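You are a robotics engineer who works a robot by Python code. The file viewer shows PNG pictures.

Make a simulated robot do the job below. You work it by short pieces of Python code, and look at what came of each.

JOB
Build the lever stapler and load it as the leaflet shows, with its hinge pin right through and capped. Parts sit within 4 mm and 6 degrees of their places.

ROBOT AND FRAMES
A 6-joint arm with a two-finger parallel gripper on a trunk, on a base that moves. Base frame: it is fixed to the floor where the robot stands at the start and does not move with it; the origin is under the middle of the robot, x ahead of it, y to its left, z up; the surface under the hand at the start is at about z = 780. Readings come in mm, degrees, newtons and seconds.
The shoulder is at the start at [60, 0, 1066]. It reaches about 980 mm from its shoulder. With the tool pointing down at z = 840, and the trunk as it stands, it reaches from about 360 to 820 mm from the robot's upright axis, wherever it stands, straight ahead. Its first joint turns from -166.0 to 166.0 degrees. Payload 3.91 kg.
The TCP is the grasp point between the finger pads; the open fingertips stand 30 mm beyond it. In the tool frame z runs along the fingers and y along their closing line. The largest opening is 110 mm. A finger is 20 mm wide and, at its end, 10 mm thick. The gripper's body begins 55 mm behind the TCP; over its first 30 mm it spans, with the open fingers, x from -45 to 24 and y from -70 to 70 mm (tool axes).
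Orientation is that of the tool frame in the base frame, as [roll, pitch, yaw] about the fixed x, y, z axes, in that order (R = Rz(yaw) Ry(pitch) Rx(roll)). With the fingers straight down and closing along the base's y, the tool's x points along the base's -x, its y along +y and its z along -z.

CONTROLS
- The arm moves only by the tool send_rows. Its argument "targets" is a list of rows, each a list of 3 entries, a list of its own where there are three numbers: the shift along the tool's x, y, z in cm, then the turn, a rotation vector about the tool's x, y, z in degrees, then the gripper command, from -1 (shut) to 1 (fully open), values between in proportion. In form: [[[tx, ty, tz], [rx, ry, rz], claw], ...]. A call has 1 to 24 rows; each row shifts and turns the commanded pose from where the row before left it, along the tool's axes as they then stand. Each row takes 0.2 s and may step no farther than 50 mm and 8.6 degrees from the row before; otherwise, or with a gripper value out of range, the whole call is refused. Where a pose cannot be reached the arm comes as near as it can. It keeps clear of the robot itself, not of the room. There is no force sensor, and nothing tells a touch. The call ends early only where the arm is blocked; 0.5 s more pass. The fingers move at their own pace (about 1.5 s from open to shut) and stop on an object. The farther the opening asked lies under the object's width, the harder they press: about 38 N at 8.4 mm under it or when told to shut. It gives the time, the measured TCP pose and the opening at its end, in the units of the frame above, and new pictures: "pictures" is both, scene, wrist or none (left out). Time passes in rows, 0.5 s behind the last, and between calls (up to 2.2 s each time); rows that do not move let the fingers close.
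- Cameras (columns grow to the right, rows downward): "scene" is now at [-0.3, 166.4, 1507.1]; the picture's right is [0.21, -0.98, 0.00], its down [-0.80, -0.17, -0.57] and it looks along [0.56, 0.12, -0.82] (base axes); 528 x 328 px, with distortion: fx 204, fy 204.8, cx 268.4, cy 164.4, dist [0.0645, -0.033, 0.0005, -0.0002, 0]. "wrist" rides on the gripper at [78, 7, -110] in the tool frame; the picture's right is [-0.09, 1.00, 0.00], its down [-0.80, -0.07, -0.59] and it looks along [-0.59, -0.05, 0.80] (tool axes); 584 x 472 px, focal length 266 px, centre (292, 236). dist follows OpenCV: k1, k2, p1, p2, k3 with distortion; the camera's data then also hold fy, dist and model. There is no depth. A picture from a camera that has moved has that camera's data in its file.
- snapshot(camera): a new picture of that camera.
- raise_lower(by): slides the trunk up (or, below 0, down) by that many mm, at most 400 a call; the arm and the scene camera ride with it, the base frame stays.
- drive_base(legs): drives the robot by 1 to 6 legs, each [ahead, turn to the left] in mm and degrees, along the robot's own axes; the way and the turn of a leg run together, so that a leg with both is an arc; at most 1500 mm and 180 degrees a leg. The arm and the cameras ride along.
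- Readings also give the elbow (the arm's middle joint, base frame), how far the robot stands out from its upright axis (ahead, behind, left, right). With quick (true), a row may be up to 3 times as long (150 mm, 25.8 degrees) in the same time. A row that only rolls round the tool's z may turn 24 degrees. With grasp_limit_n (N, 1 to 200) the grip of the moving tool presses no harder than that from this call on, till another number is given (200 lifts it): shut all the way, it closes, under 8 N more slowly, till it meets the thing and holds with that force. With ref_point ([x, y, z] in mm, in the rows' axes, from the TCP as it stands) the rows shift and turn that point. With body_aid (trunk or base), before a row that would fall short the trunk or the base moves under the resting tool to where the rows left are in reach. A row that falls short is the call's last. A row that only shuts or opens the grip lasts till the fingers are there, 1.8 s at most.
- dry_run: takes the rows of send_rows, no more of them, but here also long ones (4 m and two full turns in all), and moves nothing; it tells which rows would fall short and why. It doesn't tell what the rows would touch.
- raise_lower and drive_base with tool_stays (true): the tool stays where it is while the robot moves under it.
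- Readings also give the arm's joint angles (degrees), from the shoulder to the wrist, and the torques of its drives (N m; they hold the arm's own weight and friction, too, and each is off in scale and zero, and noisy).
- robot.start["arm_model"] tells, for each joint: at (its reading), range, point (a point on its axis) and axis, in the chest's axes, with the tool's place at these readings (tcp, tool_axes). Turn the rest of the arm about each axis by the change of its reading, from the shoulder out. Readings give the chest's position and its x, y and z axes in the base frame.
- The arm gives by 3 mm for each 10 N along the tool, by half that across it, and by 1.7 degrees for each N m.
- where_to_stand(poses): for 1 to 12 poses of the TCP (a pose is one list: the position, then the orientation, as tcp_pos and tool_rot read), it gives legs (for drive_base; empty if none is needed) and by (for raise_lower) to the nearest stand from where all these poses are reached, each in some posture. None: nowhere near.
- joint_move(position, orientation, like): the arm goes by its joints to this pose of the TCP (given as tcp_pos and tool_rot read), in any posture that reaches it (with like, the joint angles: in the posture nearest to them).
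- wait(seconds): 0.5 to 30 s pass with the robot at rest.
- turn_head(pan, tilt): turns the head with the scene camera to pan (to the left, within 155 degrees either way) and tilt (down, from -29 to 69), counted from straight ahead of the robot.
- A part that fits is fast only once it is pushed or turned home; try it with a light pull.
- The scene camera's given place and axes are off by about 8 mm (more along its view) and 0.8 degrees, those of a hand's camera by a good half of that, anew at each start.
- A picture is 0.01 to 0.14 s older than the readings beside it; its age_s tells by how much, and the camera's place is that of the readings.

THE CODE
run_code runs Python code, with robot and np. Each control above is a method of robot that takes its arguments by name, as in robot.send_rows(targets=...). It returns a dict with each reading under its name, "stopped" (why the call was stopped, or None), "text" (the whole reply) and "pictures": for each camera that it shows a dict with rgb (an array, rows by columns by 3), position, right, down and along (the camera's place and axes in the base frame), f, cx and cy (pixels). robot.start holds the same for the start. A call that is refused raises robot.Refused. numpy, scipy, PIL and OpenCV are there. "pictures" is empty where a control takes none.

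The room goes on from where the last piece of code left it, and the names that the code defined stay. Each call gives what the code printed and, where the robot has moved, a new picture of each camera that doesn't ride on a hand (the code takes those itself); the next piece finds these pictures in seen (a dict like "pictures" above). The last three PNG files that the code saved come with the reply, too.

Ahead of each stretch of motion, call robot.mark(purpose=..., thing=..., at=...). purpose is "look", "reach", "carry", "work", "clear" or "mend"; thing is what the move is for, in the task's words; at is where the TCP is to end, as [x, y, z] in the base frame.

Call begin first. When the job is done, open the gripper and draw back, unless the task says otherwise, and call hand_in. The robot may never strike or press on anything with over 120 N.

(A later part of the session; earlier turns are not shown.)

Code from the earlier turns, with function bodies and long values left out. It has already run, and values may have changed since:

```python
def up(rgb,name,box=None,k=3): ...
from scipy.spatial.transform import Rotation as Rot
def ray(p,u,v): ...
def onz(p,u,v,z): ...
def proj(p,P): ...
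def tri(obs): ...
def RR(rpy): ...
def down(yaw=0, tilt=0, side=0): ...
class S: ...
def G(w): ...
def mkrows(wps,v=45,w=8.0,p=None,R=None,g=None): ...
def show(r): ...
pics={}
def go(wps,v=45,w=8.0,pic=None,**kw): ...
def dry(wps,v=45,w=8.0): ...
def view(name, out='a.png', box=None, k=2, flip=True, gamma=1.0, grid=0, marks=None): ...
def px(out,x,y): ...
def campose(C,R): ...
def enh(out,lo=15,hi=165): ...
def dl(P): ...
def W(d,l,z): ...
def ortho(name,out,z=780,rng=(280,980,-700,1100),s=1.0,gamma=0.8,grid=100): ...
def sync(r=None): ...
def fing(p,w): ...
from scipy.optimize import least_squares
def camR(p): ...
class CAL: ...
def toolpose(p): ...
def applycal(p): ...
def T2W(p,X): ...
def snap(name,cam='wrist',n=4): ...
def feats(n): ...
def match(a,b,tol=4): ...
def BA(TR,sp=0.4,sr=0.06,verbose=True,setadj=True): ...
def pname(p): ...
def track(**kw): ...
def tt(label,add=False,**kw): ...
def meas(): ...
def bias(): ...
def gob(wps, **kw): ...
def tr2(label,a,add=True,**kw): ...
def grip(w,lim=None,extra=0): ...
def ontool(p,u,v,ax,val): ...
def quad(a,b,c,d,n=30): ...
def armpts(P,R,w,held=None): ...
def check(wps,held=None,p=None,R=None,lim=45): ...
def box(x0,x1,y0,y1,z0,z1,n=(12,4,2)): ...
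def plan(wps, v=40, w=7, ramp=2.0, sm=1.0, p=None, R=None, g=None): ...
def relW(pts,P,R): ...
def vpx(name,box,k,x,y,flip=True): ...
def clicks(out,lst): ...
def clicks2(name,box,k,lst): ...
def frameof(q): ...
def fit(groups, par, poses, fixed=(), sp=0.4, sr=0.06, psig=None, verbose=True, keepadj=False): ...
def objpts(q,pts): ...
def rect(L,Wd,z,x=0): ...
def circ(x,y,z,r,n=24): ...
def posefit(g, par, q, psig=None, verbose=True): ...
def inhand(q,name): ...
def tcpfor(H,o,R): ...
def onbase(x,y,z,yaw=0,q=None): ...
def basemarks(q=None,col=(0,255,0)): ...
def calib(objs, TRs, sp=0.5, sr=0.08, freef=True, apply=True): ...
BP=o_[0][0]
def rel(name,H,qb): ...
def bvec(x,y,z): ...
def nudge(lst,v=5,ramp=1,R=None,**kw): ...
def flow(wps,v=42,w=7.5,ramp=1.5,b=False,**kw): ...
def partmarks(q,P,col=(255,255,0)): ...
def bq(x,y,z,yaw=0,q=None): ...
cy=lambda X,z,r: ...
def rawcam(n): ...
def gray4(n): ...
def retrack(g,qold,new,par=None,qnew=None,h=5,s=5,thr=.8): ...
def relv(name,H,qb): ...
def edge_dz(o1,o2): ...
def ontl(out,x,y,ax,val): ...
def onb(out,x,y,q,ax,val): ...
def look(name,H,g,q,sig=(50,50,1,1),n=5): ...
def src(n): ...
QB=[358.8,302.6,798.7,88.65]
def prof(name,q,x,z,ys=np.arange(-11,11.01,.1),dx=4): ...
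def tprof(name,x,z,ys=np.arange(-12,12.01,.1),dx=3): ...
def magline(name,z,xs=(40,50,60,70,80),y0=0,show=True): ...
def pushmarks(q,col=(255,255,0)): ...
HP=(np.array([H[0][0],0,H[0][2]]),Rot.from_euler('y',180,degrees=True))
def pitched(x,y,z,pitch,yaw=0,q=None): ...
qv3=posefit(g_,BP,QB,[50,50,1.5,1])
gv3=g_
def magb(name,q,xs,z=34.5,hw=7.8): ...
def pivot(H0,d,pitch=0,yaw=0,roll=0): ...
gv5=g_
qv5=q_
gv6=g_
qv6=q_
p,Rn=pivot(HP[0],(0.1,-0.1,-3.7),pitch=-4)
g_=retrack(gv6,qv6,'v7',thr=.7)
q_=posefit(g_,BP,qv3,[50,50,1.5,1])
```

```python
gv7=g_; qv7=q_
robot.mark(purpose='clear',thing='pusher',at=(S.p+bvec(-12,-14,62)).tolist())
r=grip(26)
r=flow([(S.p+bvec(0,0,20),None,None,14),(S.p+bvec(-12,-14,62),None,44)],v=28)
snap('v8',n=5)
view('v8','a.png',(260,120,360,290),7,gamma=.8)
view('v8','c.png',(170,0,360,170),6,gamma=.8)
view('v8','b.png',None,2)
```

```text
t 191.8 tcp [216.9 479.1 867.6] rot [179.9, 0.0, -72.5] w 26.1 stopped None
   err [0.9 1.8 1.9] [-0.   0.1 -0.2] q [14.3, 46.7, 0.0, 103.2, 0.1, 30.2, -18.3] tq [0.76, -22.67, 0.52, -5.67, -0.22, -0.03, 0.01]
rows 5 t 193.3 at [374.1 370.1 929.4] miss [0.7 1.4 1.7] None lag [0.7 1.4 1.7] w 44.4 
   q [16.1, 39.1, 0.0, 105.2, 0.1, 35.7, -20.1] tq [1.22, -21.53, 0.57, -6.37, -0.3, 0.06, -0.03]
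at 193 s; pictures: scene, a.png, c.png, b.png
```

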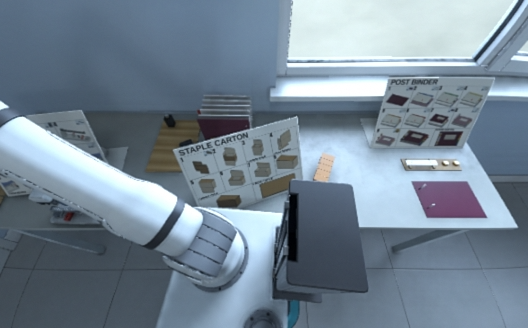

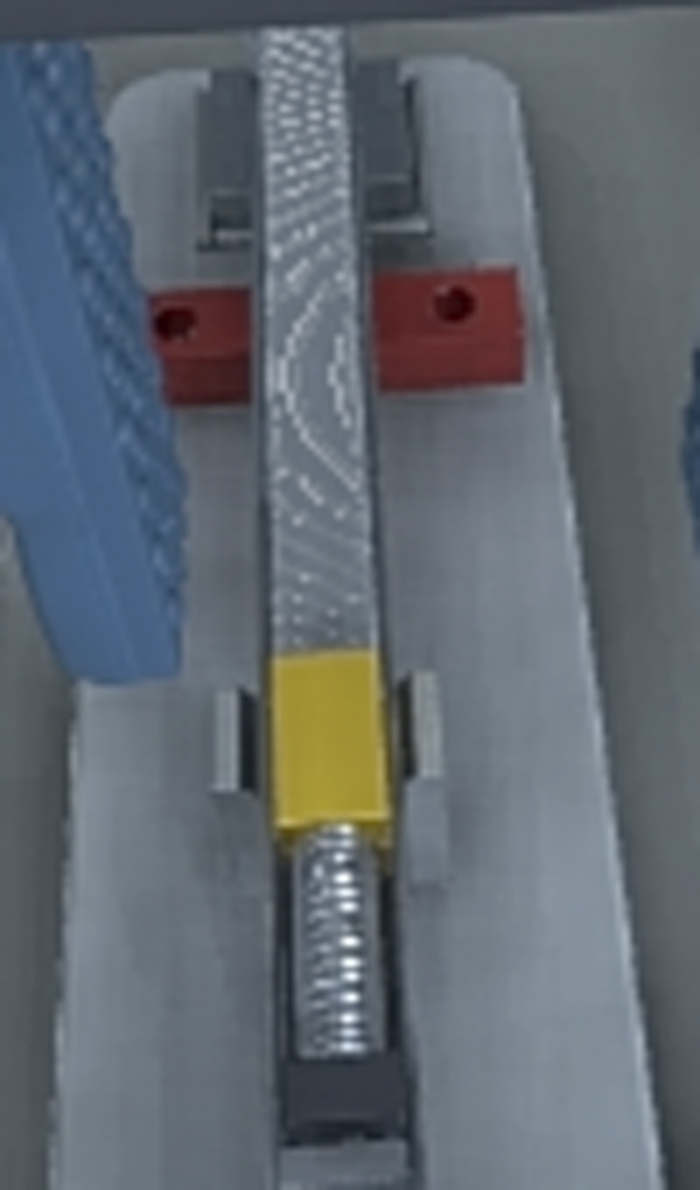

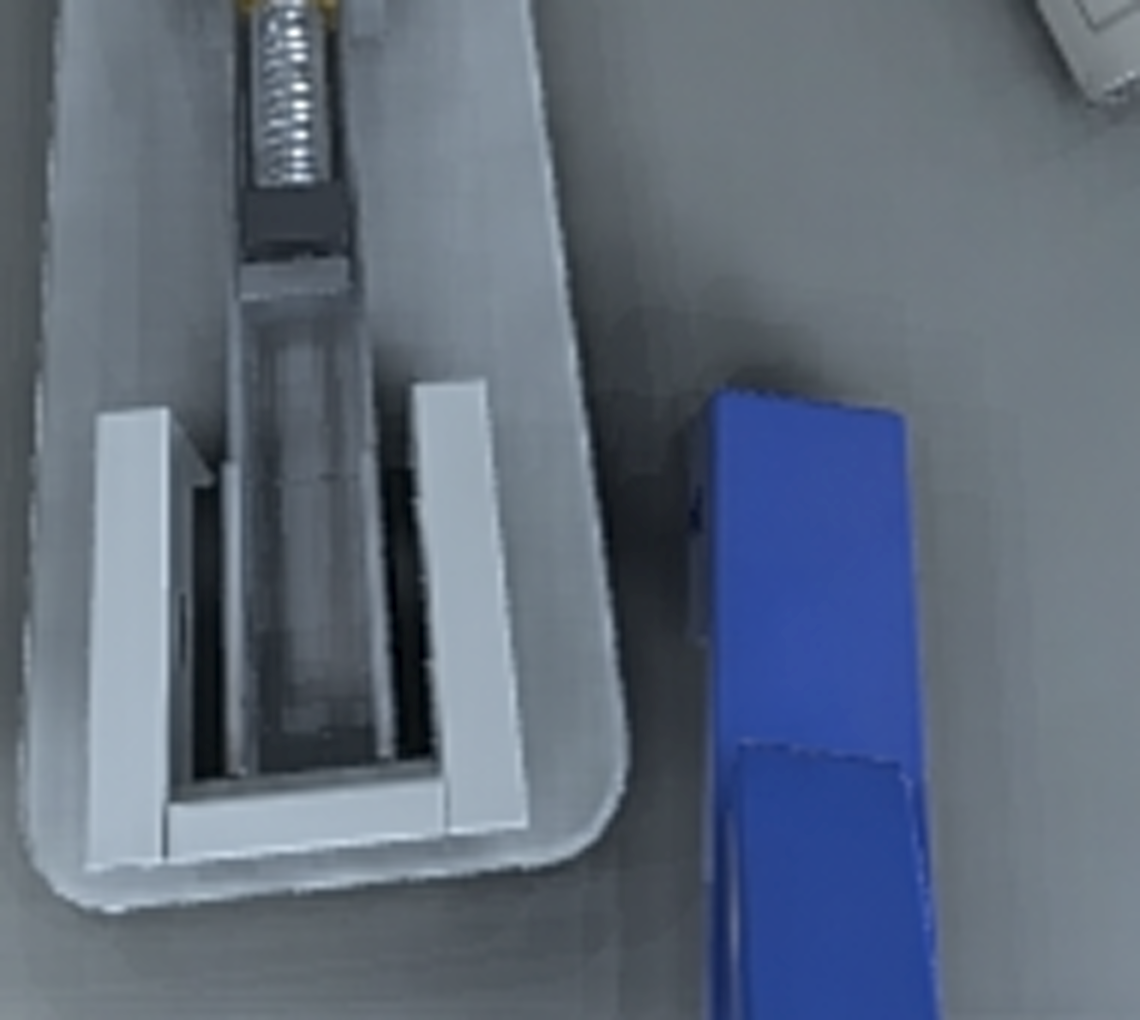

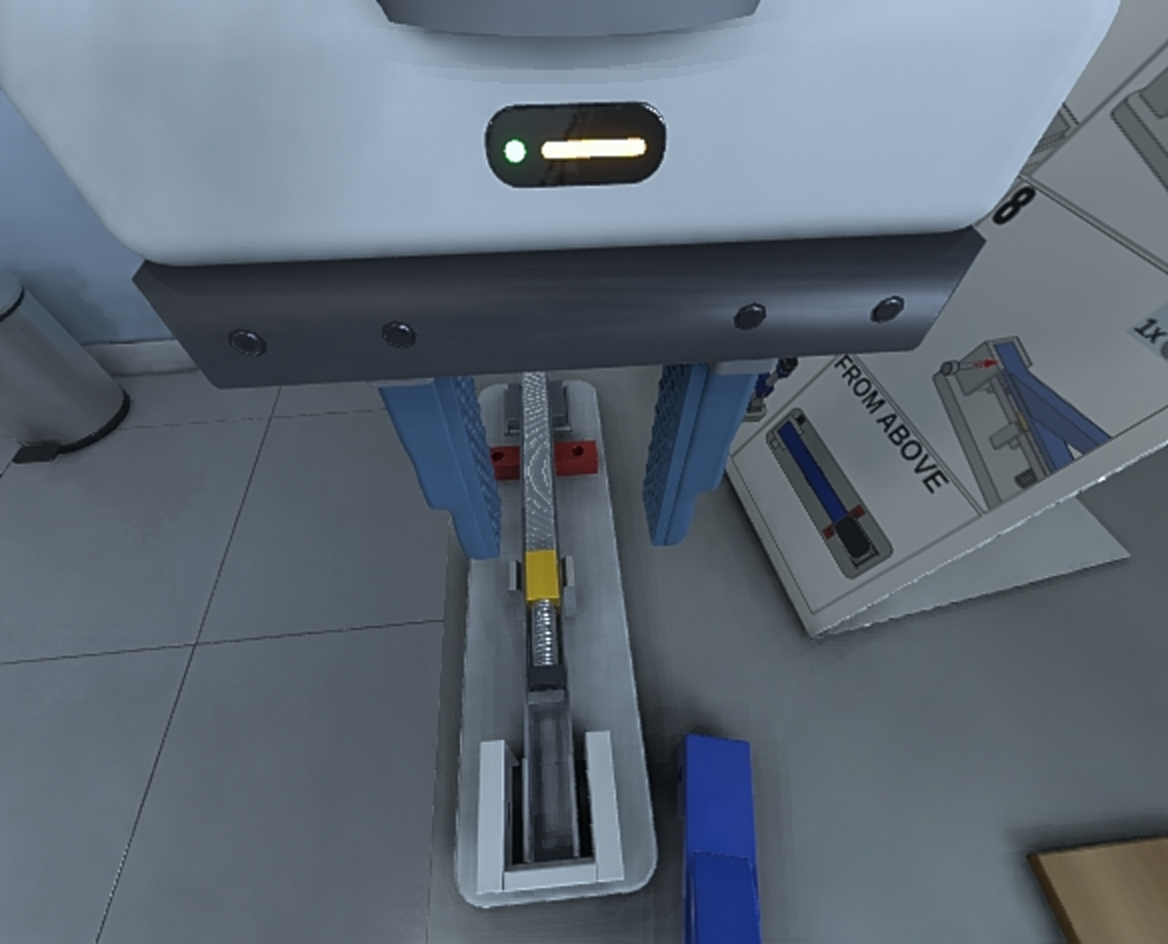

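```python
gv8=clicks('c.png',[('xf,to,th',98,414),('xf,ti,th',169,407),('xf,-ti,th',414,385),('xf,-to,th',485,379),('xb,to,th',85,868),('xb,-to,th',529,825)])+clicks('a.png',[('gx,21.95,13.4',172,323),('gx,-21.95,13.4',453,303),('px1,po,ph',215,690),('px0,po,ph',216,792),('px1,-po,ph',437,670),('px0,-po,ph',444,775)])
qv8=posefit(gv8,BP,QB,[50,50,1.5,1])
for z in (42,43.5,45): print(z,[onb('a.png',x,y,qv8,2,z)[:2] for x,y in [(271,657),(379,649),(277,826),(390,817)]],onb('c.png',295,187,qv8,2,z)[:2],onb('c.png',295,229,qv8,2,z)[:2])
print('block',onb('c.png',295,259,qv8,2,39),'tail',onb('c.png',238,775,qv8,2,42.5),onb('c.png',386,757,qv8,2,42.5),'earfront',onb('c.png',229,463,qv8,2,42.5))
Lp=np.array([W(426,320,805),W(400,210,820),W(374,95,840)])
for n,p in pics.items():
    if p['rgb'].shape[0]!=472: continue
    c=(Lp-np.array(p['position']))@np.array(p['along'])
    uv=proj(p,Lp); ok=(c>0)&(uv[:,0]>0)&(uv[:,0]<584)&(uv[:,1]>0)&(uv[:,1]<285)
    if ok.any(): print(n,ok.astype(int),np.round(c).tolist(),np.round(uv).tolist())
```

```text
pose [358.43, 301.56, 799.35, 88.57] rms 0.3 []
42 [[91.99, 5.89], [91.98, -7.09], [70.49, 5.61], [70.5, -7.2]] [44.13, -0.91] [39.17, -0.7]
43.5 [[91.18, 5.78], [91.17, -7.11], [69.85, 5.49], [69.85, -7.22]] [43.68, -0.97] [38.76, -0.77]
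45 [[90.38, 5.66], [90.37, -7.13], [69.21, 5.38], [69.21, -7.24]] [43.24, -1.04] [38.35, -0.84]
block [36.48, -0.42, 39.0] tail [-13.46, 7.2, 42.5] [-13.25, -7.76, 42.5] earfront [14.6, 7.63, 42.5]
c3 [1 1 0] [235.0, 319.0, 404.0] [[363.0, 203.0], [330.0, 274.0], [311.0, 320.0]]
c4 [1 0 0] [212.0, 297.0, 383.0] [[385.0, 266.0], [346.0, 324.0], [324.0, 361.0]]
d0 [1 0 0] [207.0, 292.0, 378.0] [[387.0, 277.0], [346.0, 333.0], [324.0, 368.0]]
d1 [1 0 0] [296.0, 360.0, 423.0] [[331.0, 239.0], [296.0, 303.0], [272.0, 352.0]]
r3 [1 0 0] [221.0, 202.0, 178.0] [[125.0, 282.0], [-39.0, 282.0], [-257.0, 288.0]]
r6 [1 1 0] [257.0, 238.0, 214.0] [[163.0, 242.0], [27.0, 239.0], [-148.0, 239.0]]
a7 [1 0 0] [257.0, 237.0, 212.0] [[137.0, 243.0], [-3.0, 241.0], [-183.0, 244.0]]
p7 [1 0 0] [189.0, 110.0, 25.0] [[196.0, 71.0], [161.0, -243.0], [-153.0, -2771.0]]
m6 [1 0 0] [165.0, 86.0, 0.0] [[184.0, 124.0], [129.0, -229.0], [-27316.0, -164727.0]]
m7 [1 0 0] [161.0, 82.0, -3.0] [[183.0, 131.0], [126.0, -230.0], [3489.0, 19643.0]]
m8 [1 0 0] [157.0, 78.0, -8.0] [[177.0, 135.0], [108.0, -243.0], [1673.0, 7892.0]]
m9 [1 0 0] [159.0, 80.0, -5.0] [[179.0, 141.0], [117.0, -220.0], [2343.0, 11832.0]]
u6 [1 0 0] [175.0, 97.0, 11.0] [[186.0, 46.0], [139.0, -330.0], [-689.0, -6510.0]]
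v3 [1 0 0] [181.0, 114.0, 41.0] [[194.0, 108.0], [169.0, -179.0], [35.0, -1542.0]]
v4 [1 0 0] [173.0, 107.0, 33.0] [[185.0, 112.0], [154.0, -192.0], [-45.0, -1898.0]]
v5 [1 0 0] [172.0, 105.0, 31.0] [[185.0, 104.0], [153.0, -211.0], [-60.0, -2055.0]]
v6 [1 0 0] [165.0, 92.0, 13.0] [[181.0, 101.0], [135.0, -256.0], [-555.0, -5126.0]]
v7 [1 0 0] [157.0, 79.0, -6.0] [[177.0, 100.0], [111.0, -309.0], [1949.0, 10268.0]]
v8 [1 0 0] [214.0, 135.0, 50.0] [[224.0, 101.0], [212.0, -137.0], [148.0, -1220.0]]
at 193 s; pictures: none, as the robot has not moved
```

```python
view('r6','a.png',(0,170,200,295),6,gamma=.7)
view('c3','b.png',(280,160,420,295),8,gamma=.7)
sn=[n for n,p in pics.items() if p['rgb'].shape[0]!=472]; print(sn)
for n in sn: print(n,np.round(proj(pics[n],Lp)).tolist())
print(np.round(proj(seen['scene'],Lp)))
uv=proj(pics['o1'],Lp) if 'o1' in pics else None; print(uv)
for n in ['o1','o2','o3','L1','L2','w0']: print(n,np.round(proj(pics[n],Lp)).tolist())
```

```text
['s1', 's2', 's3', 's4', 's5']
s1 [[214.0, 194.0], [243.0, 195.0], [275.0, 196.0]]
s2 [[214.0, 194.0], [243.0, 195.0], [275.0, 196.0]]
s3 [[103.0, 435.0], [94.0, 404.0], [102.0, 346.0]]
s4 [[236.0, 203.0], [264.0, 210.0], [295.0, 218.0]]
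s5 [[125.0, 197.0], [150.0, 201.0], [177.0, 206.0]]
[[124. 197.]
 [149. 201.]
 [176. 205.]]
[[ 472.2  -63.1]
 [ 370.6 -145.7]
 [ 217.6 -271.7]]
o1 [[472.0, -63.0], [371.0, -146.0], [218.0, -272.0]]
o2 [[124.0, -3.0], [15.0, -23.0], [-121.0, -46.0]]
o3 [[125.0, -9.0], [16.0, -27.0], [-120.0, -49.0]]
L1 [[-296.0, -420.0], [-979.0, -800.0], [-3771.0, -2330.0]]
L2 [[-244.0, -184.0], [-891.0, -430.0], [-3515.0, -1399.0]]
w0 [[881.0, -208.0], [735.0, -174.0], [589.0, -140.0]]
at 193 s; pictures: a.png, b.png
```

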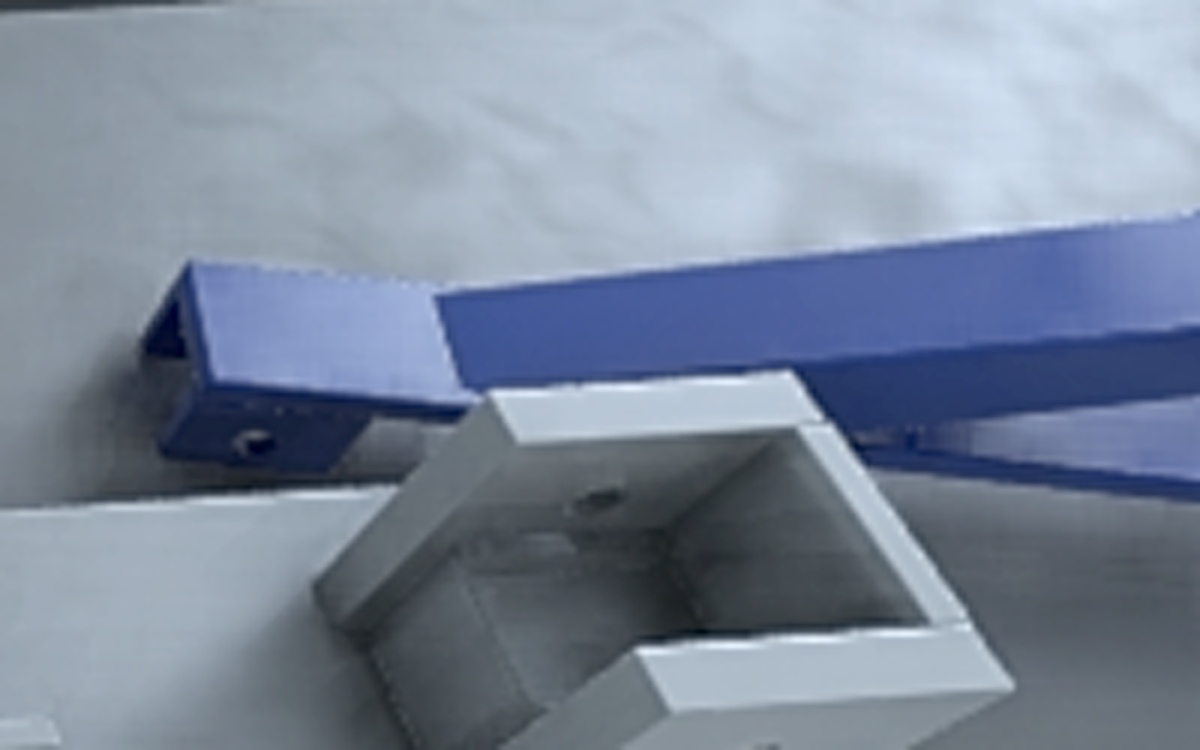

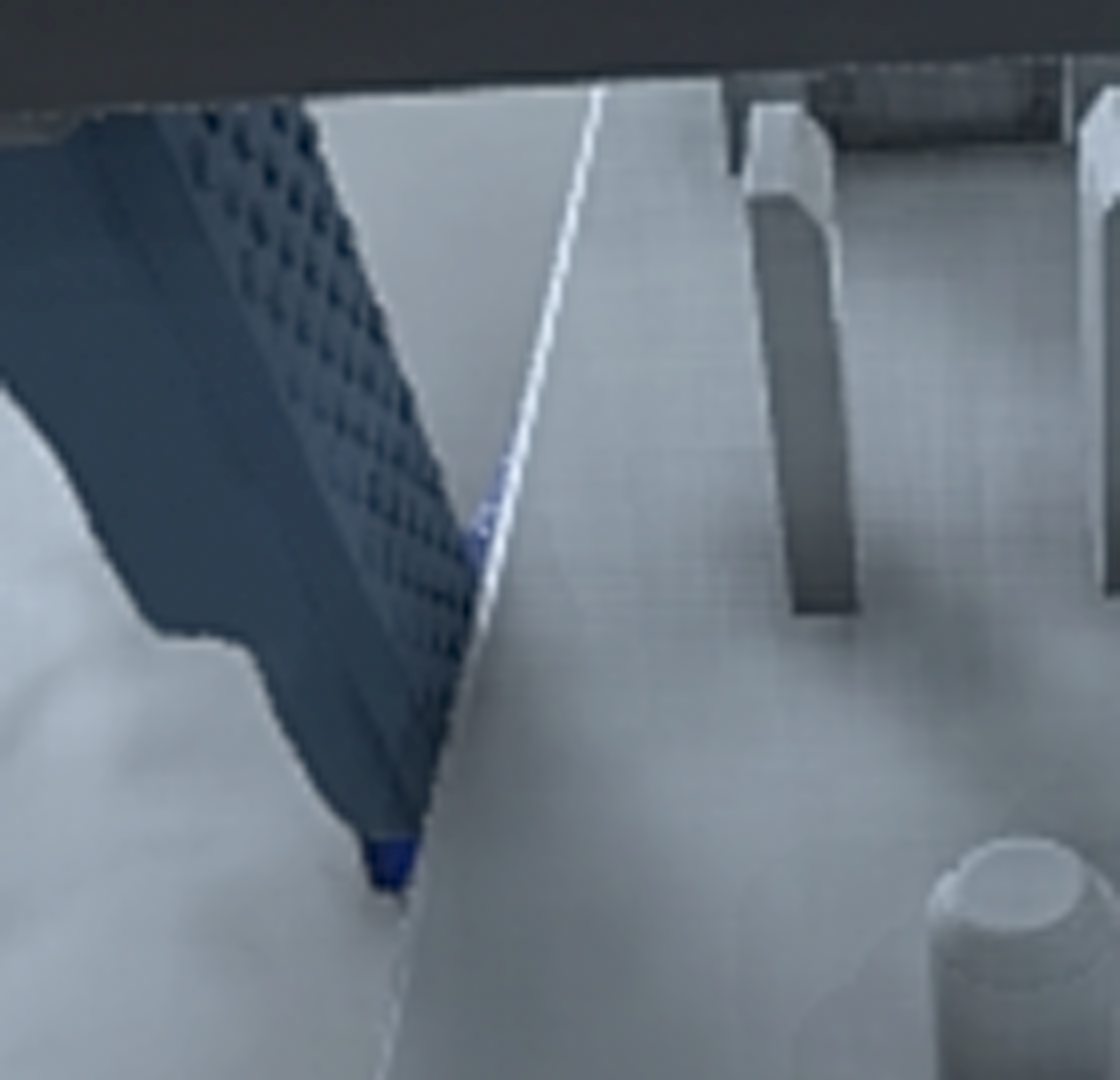

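```python
wps=[(W(385,235,935),down(15),48)]
check(wps)
robot.mark(purpose='reach',thing='lever',at=W(403,222,850).tolist())
r=flow(wps,v=30,w=8.4,ramp=1)
snap('k1',n=5)
view('k1','a.png',(90,100,500,290),3,gamma=.75)
view('k1','b.png',None,2)
```

```text
clear: {} L 410 525
rows 13 t 196.3 at [385.  234.5 936.1] miss [ 0.  -0.5  1.1] [ 0.1 -0.2 -0.3] lag [ 0.  -0.5  1.1] w 47.4 
   q [24.3, 28.0, 0.0, 127.4, -0.1, 24.4, 64.7] tq [1.35, -16.47, 0.49, -5.14, -0.28, -0.13, -0.02]
at 196 s; pictures: scene, a.png, b.png
```

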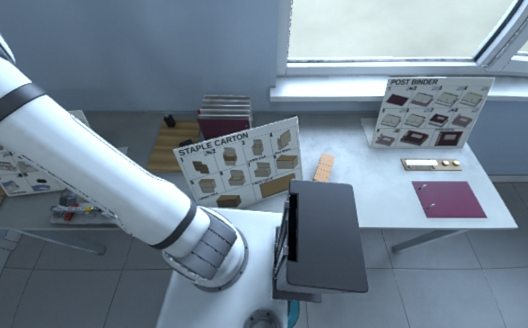

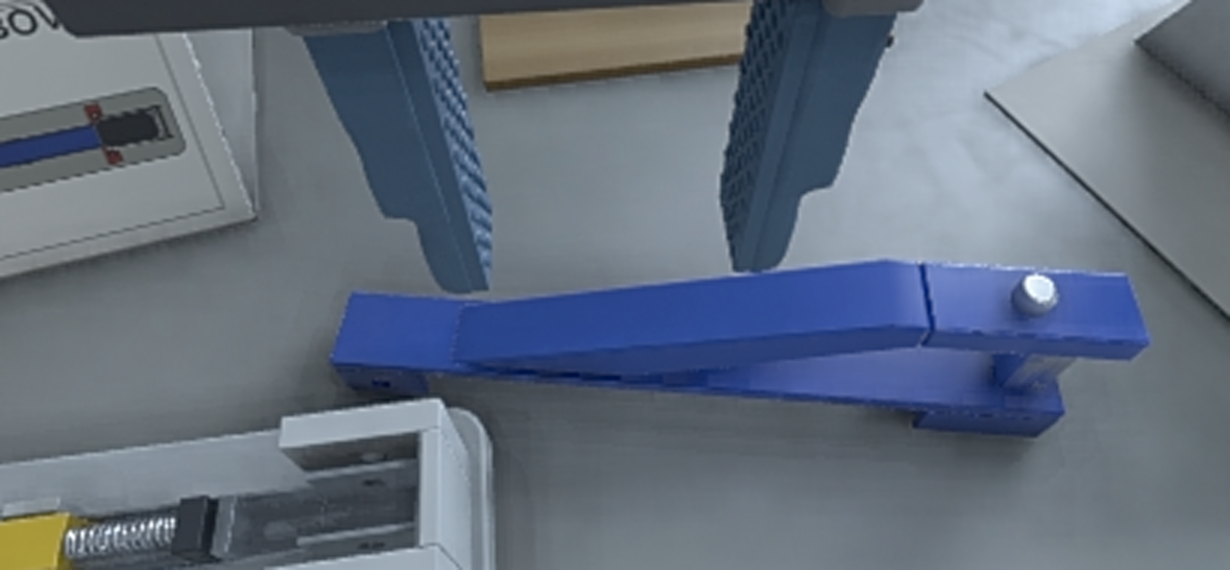

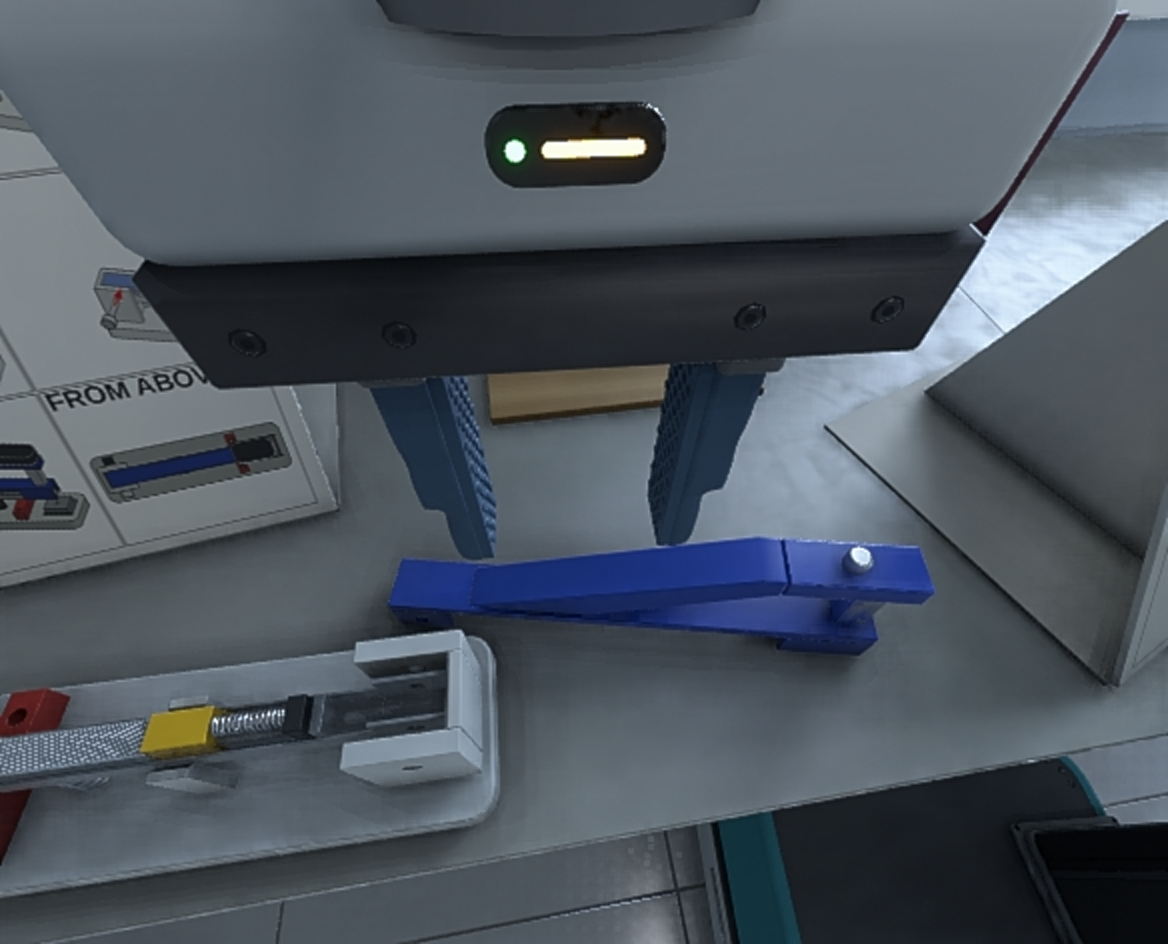

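```python
view('k1','a.png',(320,140,400,200),14,gamma=.65)
view('k1','b.png',(110,135,220,210),11,gamma=.65)
view('k1','c.png',(200,140,340,210),9,gamma=.65)
```

```text
at 196 s; pictures: a.png, b.png, c.png
```

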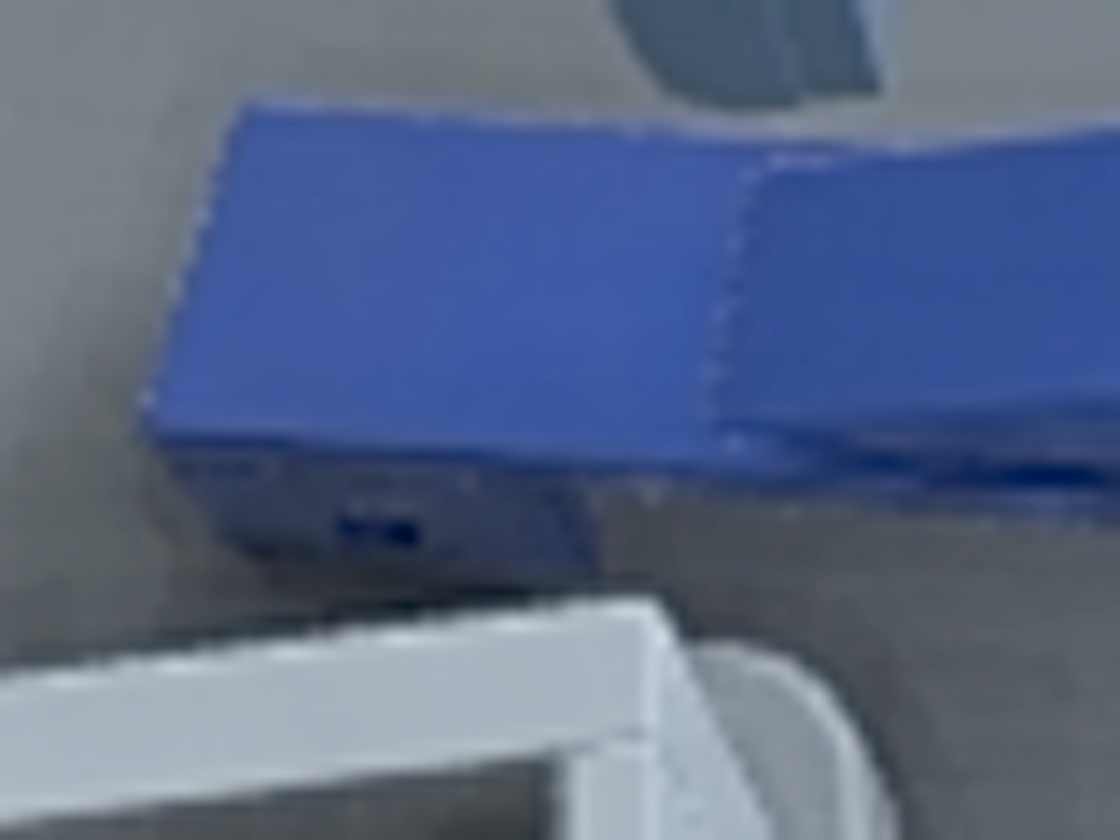

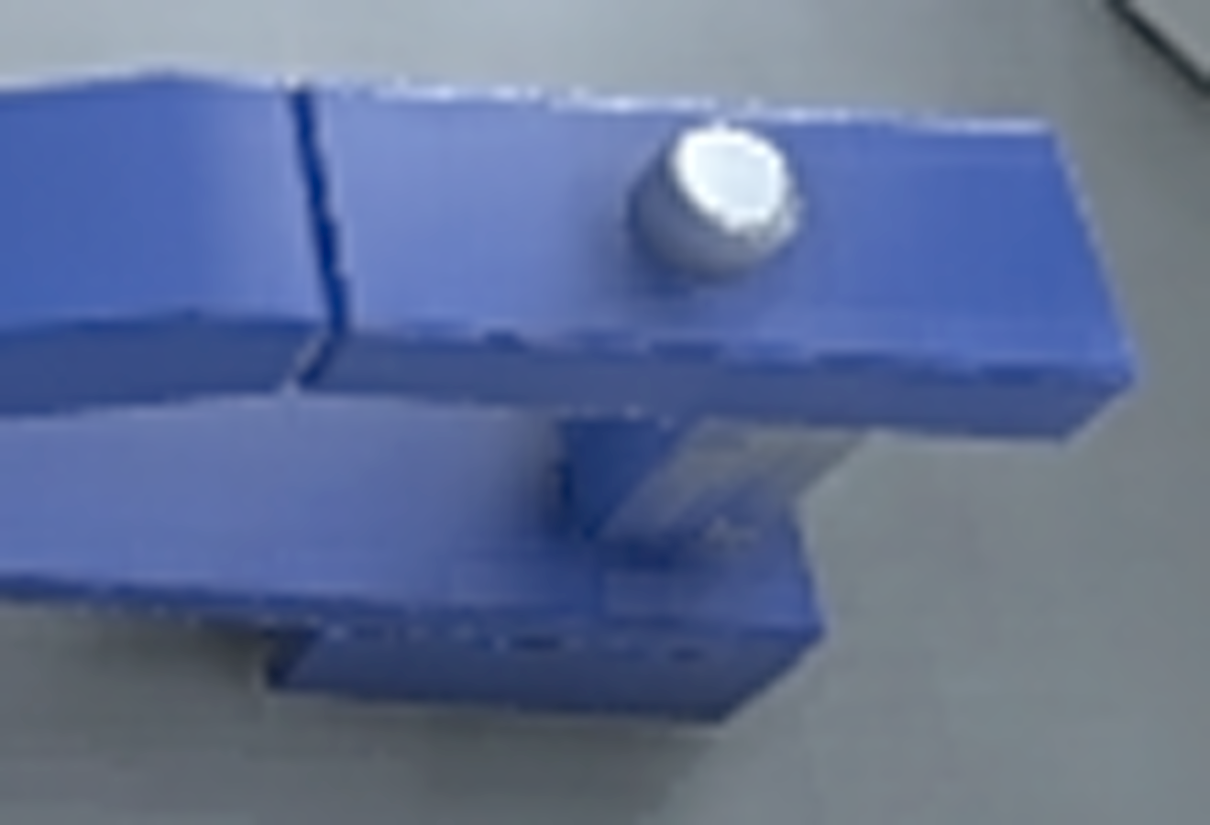

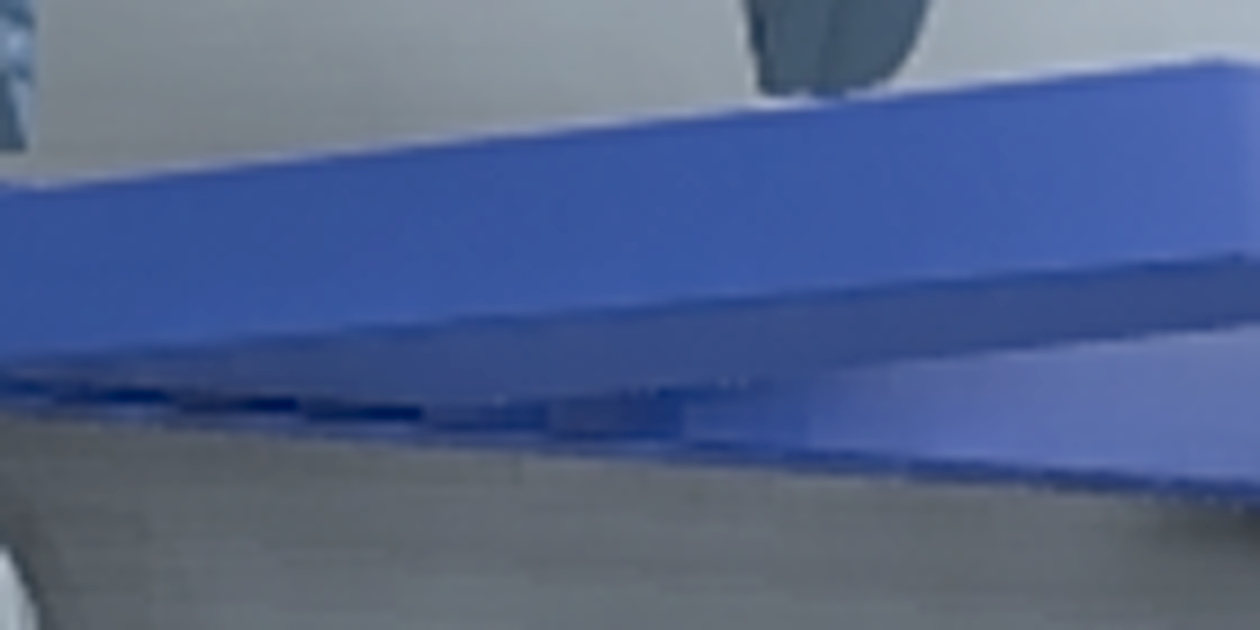

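```python
gk1=clicks('a.png',[('x0,Wd,Ht',243,100),('x0,-Wd,Ht',145,425),('x0,-Wd,0',245,555),('x1,-Wd,0',600,578),('0,-Wd,hz',378,530),('xr,wr,Ht',757,170),('xr,-wr,Ht',707,428)])
gk1+=clicks('b.png',[('xk,wr,Hh',170,70),('xk,-wr,Hh',195,314),('xe,wr,Hh',1052,126),('xe,-wr,Hh',1135,372),('xe,-wr,Hb',1070,441),('xn,-Wd,Ht',824,628),('xn,-Wd,0',725,720),('xs0,-Wd,0',268,688),('xp,0,Hp',731,178),('xj,wr,Hh',300,86),('xj,-wr,Hh',340,324)])
gr6=clicks2('r6',(0,170,200,295),6,[('x0,Wd,Ht',190,261),('x0,-Wd,Ht',208,380),('x0,Wd,0',140,345),('x0,-Wd,0',160,455),('x1,-Wd,0',328,472),('0,-Wd,hz',255,443),('xr,wr,Ht',435,297)])
gl8=clicks2('v8',(170,0,360,170),6,[('x0,-Wd,Ht',718,391),('x0,Wd,Ht',905,413),('xr,-wr,Ht',737,742),('xr,wr,Ht',908,765)])
LP=dict(x0=-12,x1=15,Wd=12,Ht=24,hz=8,xr=30,wr=10,xk=155,xj=165,Hh=70,Hb=58,xe=220,xn=218,xs0=178,xp=190,Hp=80)
LP,Q=fit({'l':gk1+gr6+gl8},LP,{'l':[423,308,781.6,-103]},psig={'l':[50,50,.5,50]})
QL=Q['l']
LP,Q=fit({'l':gk1+gr6+gl8},LP,{'l':list(QL)+[0]},psig={'l':[50,50,.5,50,2]})
```

```text
{'x0': -12.81, 'x1': 14.77, 'Wd': 12.42, 'Ht': 22.13, 'hz': 6.32, 'xr': 26.16, 'wr': 10.05, 'xk': 154.24, 'xj': 164.44, 'Hh': 70.05, 'Hb': 59.69, 'xe': 220.87, 'xn': 219.62, 'xs0': 179.11, 'xp': 191.64, 'Hp': 77.19}
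l [424.32, 308.25, 780.78, -102.96]
   k1 [-0.37, 0.88, 0.05] [0.05, 0.03, 0.02]
   r6 [0.02, -0.63, 0.44] [-0.04, -0.03, -0.01]
   v8 [0.34, -0.25, 0.03] [-0.01, -0.02, 0.0]
rms 0.37 big [('k1', 'x0,-Wd,0', [1.2, 0.5])]
{'x0': -12.73, 'x1': 14.64, 'Wd': 12.44, 'Ht': 22.36, 'hz': 6.58, 'xr': 26.4, 'wr': 9.96, 'xk': 155.02, 'xj': 165.07, 'Hh': 68.98, 'Hb': 58.48, 'xe': 220.3, 'xn': 217.72, 'xs0': 178.02, 'xp': 191.94, 'Hp': 75.95}
l [424.46, 307.94, 780.11, -103.37, -1.21]
   k1 [-0.36, 0.81, 0.03] [0.04, 0.03, 0.02]
   r6 [-0.05, -0.53, 0.36] [-0.04, -0.02, -0.01]
   v8 [0.41, -0.28, 0.04] [-0.01, -0.02, -0.0]
rms 0.32 big []
at 196 s; pictures: none, as the robot has not moved
```

```python
QL=list(Q['l'])
oL,RLv=frameof(QL[:4])
RLg=down(19+QL[3],-20)
PLg=oL+RLv.apply([104,0,58.5]); print(dl(PLg))
wps=[(PLg+[0,0,75],down(-55,-10),44),(PLg+[0,0,34],RLg,42,16)]
check(wps+[(PLg,RLg)],lim=80)
print(dry(wps+[(PLg,RLg)]))
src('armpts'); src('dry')
```

```text
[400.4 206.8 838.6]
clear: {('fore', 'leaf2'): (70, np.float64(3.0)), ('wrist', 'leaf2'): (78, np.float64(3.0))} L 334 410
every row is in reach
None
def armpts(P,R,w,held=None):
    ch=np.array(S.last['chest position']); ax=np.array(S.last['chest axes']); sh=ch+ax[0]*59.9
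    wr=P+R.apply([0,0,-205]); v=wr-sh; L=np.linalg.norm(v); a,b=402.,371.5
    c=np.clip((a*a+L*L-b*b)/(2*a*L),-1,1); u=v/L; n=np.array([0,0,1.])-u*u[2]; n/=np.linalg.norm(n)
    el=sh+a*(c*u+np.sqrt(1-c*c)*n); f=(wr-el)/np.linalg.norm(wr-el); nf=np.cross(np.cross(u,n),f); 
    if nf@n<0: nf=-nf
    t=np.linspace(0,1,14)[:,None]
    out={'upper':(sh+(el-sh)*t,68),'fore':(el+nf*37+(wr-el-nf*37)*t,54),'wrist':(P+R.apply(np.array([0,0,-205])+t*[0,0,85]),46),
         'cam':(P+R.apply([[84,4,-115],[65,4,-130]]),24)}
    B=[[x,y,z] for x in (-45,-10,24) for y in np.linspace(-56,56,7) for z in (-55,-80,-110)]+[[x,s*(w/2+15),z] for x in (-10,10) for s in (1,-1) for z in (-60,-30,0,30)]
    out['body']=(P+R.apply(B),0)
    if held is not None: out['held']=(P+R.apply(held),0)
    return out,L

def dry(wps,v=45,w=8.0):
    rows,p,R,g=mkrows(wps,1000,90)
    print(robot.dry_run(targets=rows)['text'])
at 196 s; pictures: scene
```

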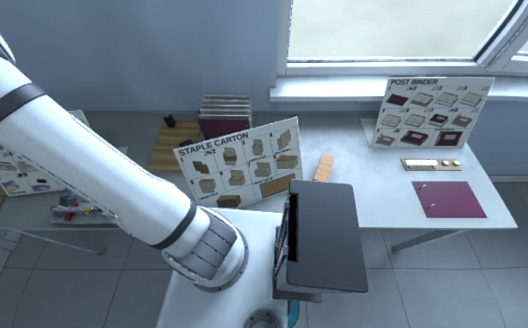

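```python
AM=robot.start['arm_model']; print(AM); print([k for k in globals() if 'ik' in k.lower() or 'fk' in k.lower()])
```

```text
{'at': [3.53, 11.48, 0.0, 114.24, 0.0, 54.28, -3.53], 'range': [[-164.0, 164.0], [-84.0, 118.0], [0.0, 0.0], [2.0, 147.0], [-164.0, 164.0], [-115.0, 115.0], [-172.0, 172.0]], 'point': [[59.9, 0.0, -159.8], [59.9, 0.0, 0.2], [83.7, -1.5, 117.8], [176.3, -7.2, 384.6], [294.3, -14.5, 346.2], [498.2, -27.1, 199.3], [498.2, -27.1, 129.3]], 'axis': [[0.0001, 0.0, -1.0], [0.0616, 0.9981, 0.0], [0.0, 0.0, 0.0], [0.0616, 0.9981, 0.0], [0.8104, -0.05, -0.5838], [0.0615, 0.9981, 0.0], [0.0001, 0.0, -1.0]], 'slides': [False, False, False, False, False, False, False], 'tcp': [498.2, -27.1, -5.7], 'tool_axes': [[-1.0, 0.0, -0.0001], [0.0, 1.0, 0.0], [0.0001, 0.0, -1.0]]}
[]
at 196 s; pictures: none, as the robot has not moved
```

```python
def fk(q):
    Rr=np.eye(3); t=np.zeros(3)
    for i in range(7):
        if i==2: continue
        a=np.array(AM['axis'][i],float); a/=np.linalg.norm(a); p=np.array(AM['point'][i],float)
        Ri=Rot.from_rotvec(a*np.radians(q[i]-AM['at'][i])).as_matrix()
        t=t+Rr@(p-Ri@p); Rr=Rr@Ri
    C=np.array(S.last['chest axes']).T; c=np.array(S.last['chest position'])
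    return c+C@(Rr@np.array(AM['tcp'])+t), Rot.from_matrix(C@Rr@np.array(AM['tool_axes']).T)
def ik(P,R,q0):
    idx=[0,1,3,4,5,6]
    def f(x):
        q=np.zeros(7); q[idx]=x; p,r=fk(q); return np.r_[p-P,np.degrees((r*R.inv()).as_rotvec())*3]
    s=least_squares(f,np.array(q0,float)[idx]); q=np.zeros(7); q[idx]=s.x; return q,np.abs(s.fun).max()
def jpath(wps,q0=None,p=None,R=None,n=6,every=False):
    q=np.array(S.last['joint angles'] if q0 is None else q0,float); p=S.p if p is None else p; R=S.R if R is None else R
    for wp in wps:
        P=np.array(wp[0],float) if wp[0] is not None else p; Q=wp[1] if len(wp)>1 and wp[1] is not None else R; rv=(R.inv()*Q).as_rotvec()
        for t in np.linspace(0,1,n+1)[1:]:
            q,e=ik(p+(P-p)*t,R*Rot.from_rotvec(rv*t),q)
            if every: print('   ',np.round(q).astype(int).tolist())
        print(np.round(q).astype(int).tolist(),round(e,2)); p,R=P,Q
    return q
print(fk(S.last['joint angles'])[0],S.last['tcp_pos'])
for tl in (0,-10,-20):
    print(tl); Rg=down(19+QL[3],tl)
    jpath([(PLg+[0,0,75],down(-55,tl/2)),(PLg+[0,0,34],Rg),(PLg,Rg),(PLg+[0,0,80],Rg),(W(400,240,930),down(-20,tl)),(W(390,280,935),down(45,tl)),(onbase(104,0,130)[0],down(107.6,tl)),(onbase(104,0,83)[0],None)])
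```

```text
[287.4 348.4 935.8] [287.1, 347.1, 936.3]
0
[28, 30, 0, 130, 0, 20, 130] 0.0
[28, 36, 0, 130, 0, 14, 160] 0.0
[28, 41, 0, 129, 0, 10, 160] 0.0
[28, 29, 0, 130, 0, 21, 160] 0.0
[26, 30, 0, 125, 0, 25, 98] 0.0
[22, 32, 0, 120, 0, 29, 37] 0.0
[13, 42, 0, 99, 0, 39, -17] 0.0
[13, 47, 0, 99, 0, 34, -17] 0.0
-10
[30, 29, 0, 132, 14, 16, 115] 0.0
[30, 35, 0, 135, 81, 4, 77] 0.0
[30, 41, 0, 134, 137, 6, 21] 0.0
[30, 27, 0, 136, 27, 8, 132] 0.0
[31, 30, 0, 126, 24, 26, 71] 0.0
[25, 34, 0, 115, 9, 40, 27] 0.0
[12, 46, 0, 92, -4, 52, -14] 0.0
[12, 51, 0, 91, -4, 48, -14] 0.0
-20
[33, 29, 0, 134, 36, 14, 91] 0.0
[33, 35, 0, 140, 149, 16, 7] 0.0
[33, 41, 0, 139, 156, 20, 0] 0.0
[33, 27, 0, 141, 128, 10, 29] 0.0
[35, 31, 0, 126, 42, 30, 50] 0.0
[27, 38, 0, 109, 13, 51, 22] 0.0
[12, 50, 0, 84, -6, 65, -12] 0.0
[12, 55, 0, 83, -6, 61, -12] 0.0
at 196 s; pictures: none, as the robot has not moved
```

```python
RLg=down(19+QL[3])
PLg=oL+RLv.apply([100,0,59.5]); print(dl(PLg))
wps=[(PLg+[0,0,62],down(-66),44),(PLg+[0,0,40],RLg,42,14)]
check(wps+[(PLg,RLg)],lim=80)
robot.mark(purpose='reach',thing='lever',at=PLg.tolist())
r=flow(wps,v=25,w=8.4,ramp=1)
snap('k2',n=5)
def levmarks(q,P=None,col=(255,255,0)):
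    P=P or LP; L=[]
    L.append([[P['xn'],P['Wd'],P['Ht']],[P['x0'],P['Wd'],P['Ht']],[P['x0'],-P['Wd'],P['Ht']],[P['xn'],-P['Wd'],P['Ht']]])
    L.append([[P['xe'],P['wr'],P['Hh']],[P['xk'],P['wr'],P['Hh']],[P['xr'],P['wr'],P['Ht']],[P['xr'],-P['wr'],P['Ht']],[P['xk'],-P['wr'],P['Hh']],[P['xe'],-P['wr'],P['Hh']]])
    return [(objpts(q,l),col,'l') for l in L]
view('k2','a.png',(200,0,380,290),4,gamma=.7,marks=levmarks(QL))
view('k2','b.png',None,2)
```

```text
[401.3 210.7 839.6]
clear: {} L 398 410
rows 13 t 199.3 at [402.2 211.6 879.2] miss [ 0.9  0.9 -0.4] [-0.  -0.1 -0.1] lag [ 0.9  0.9 -0.4] w 43.1 
   q [28.1, 35.3, 0.0, 128.7, 0.1, 16.0, 159.9] tq [0.65, -17.47, 0.42, -4.36, -0.31, -0.16, 0.06]
at 199 s; pictures: scene, a.png, b.png
```

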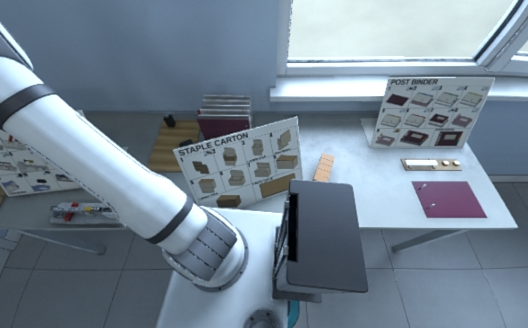

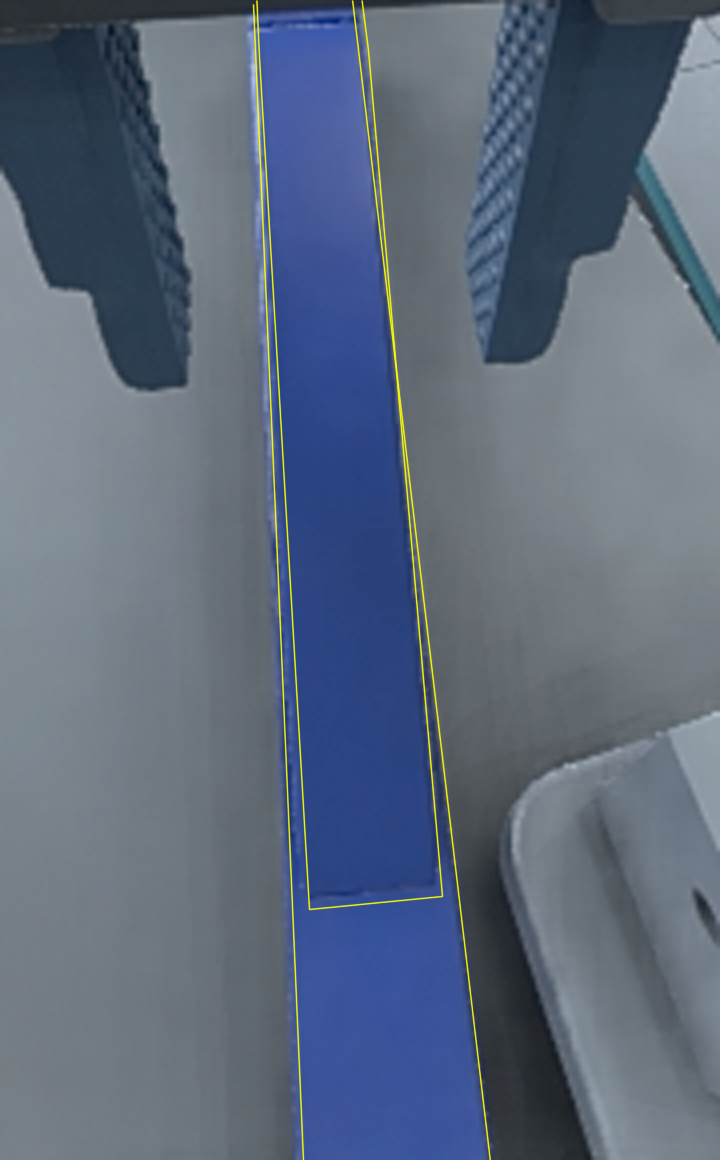

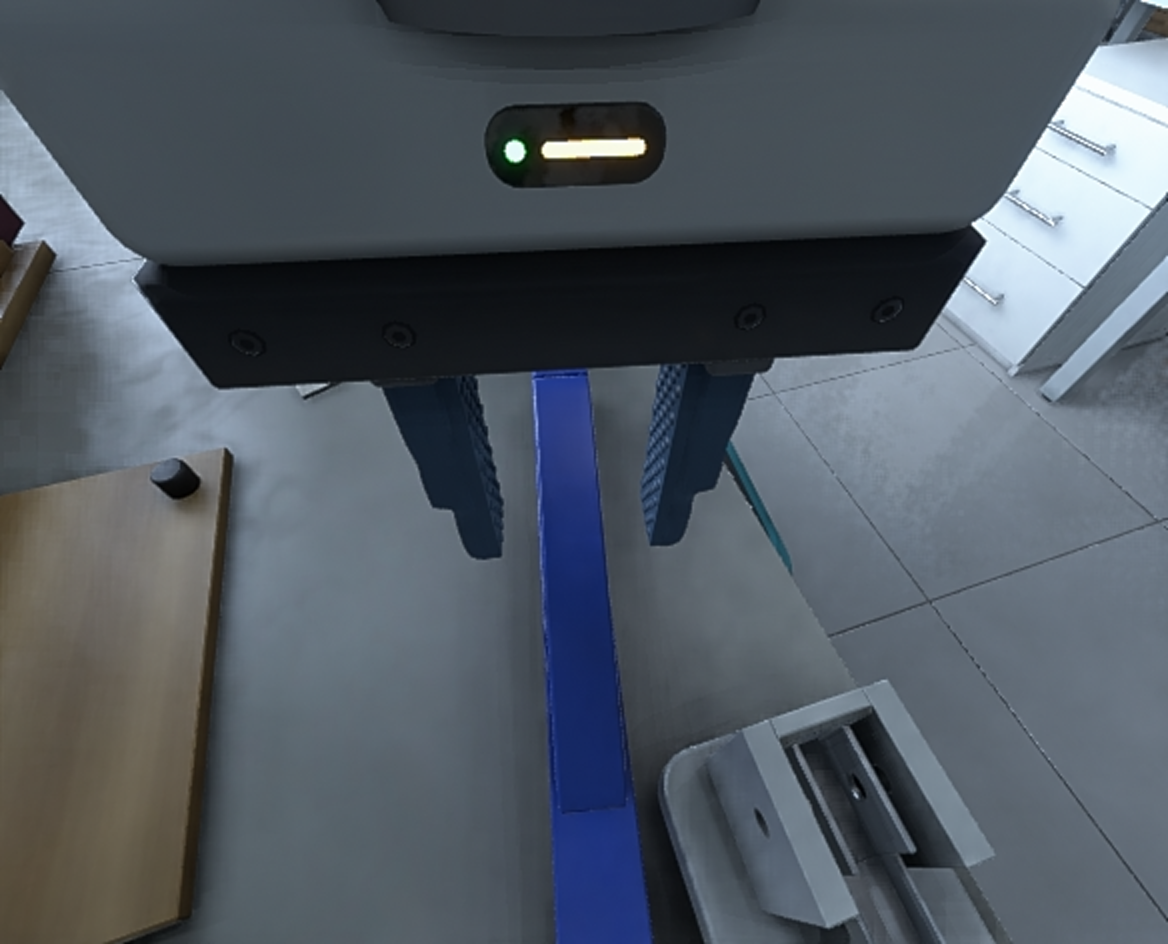

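```python
view('k2','a.png',(255,40,320,90),16,gamma=.6)
view('k2','b.png',(275,255,330,290),18,gamma=.6)
view('k2','c.png',(70,0,260,140),6,gamma=.6)
```

```text
at 199 s; pictures: a.png, b.png, c.png
```

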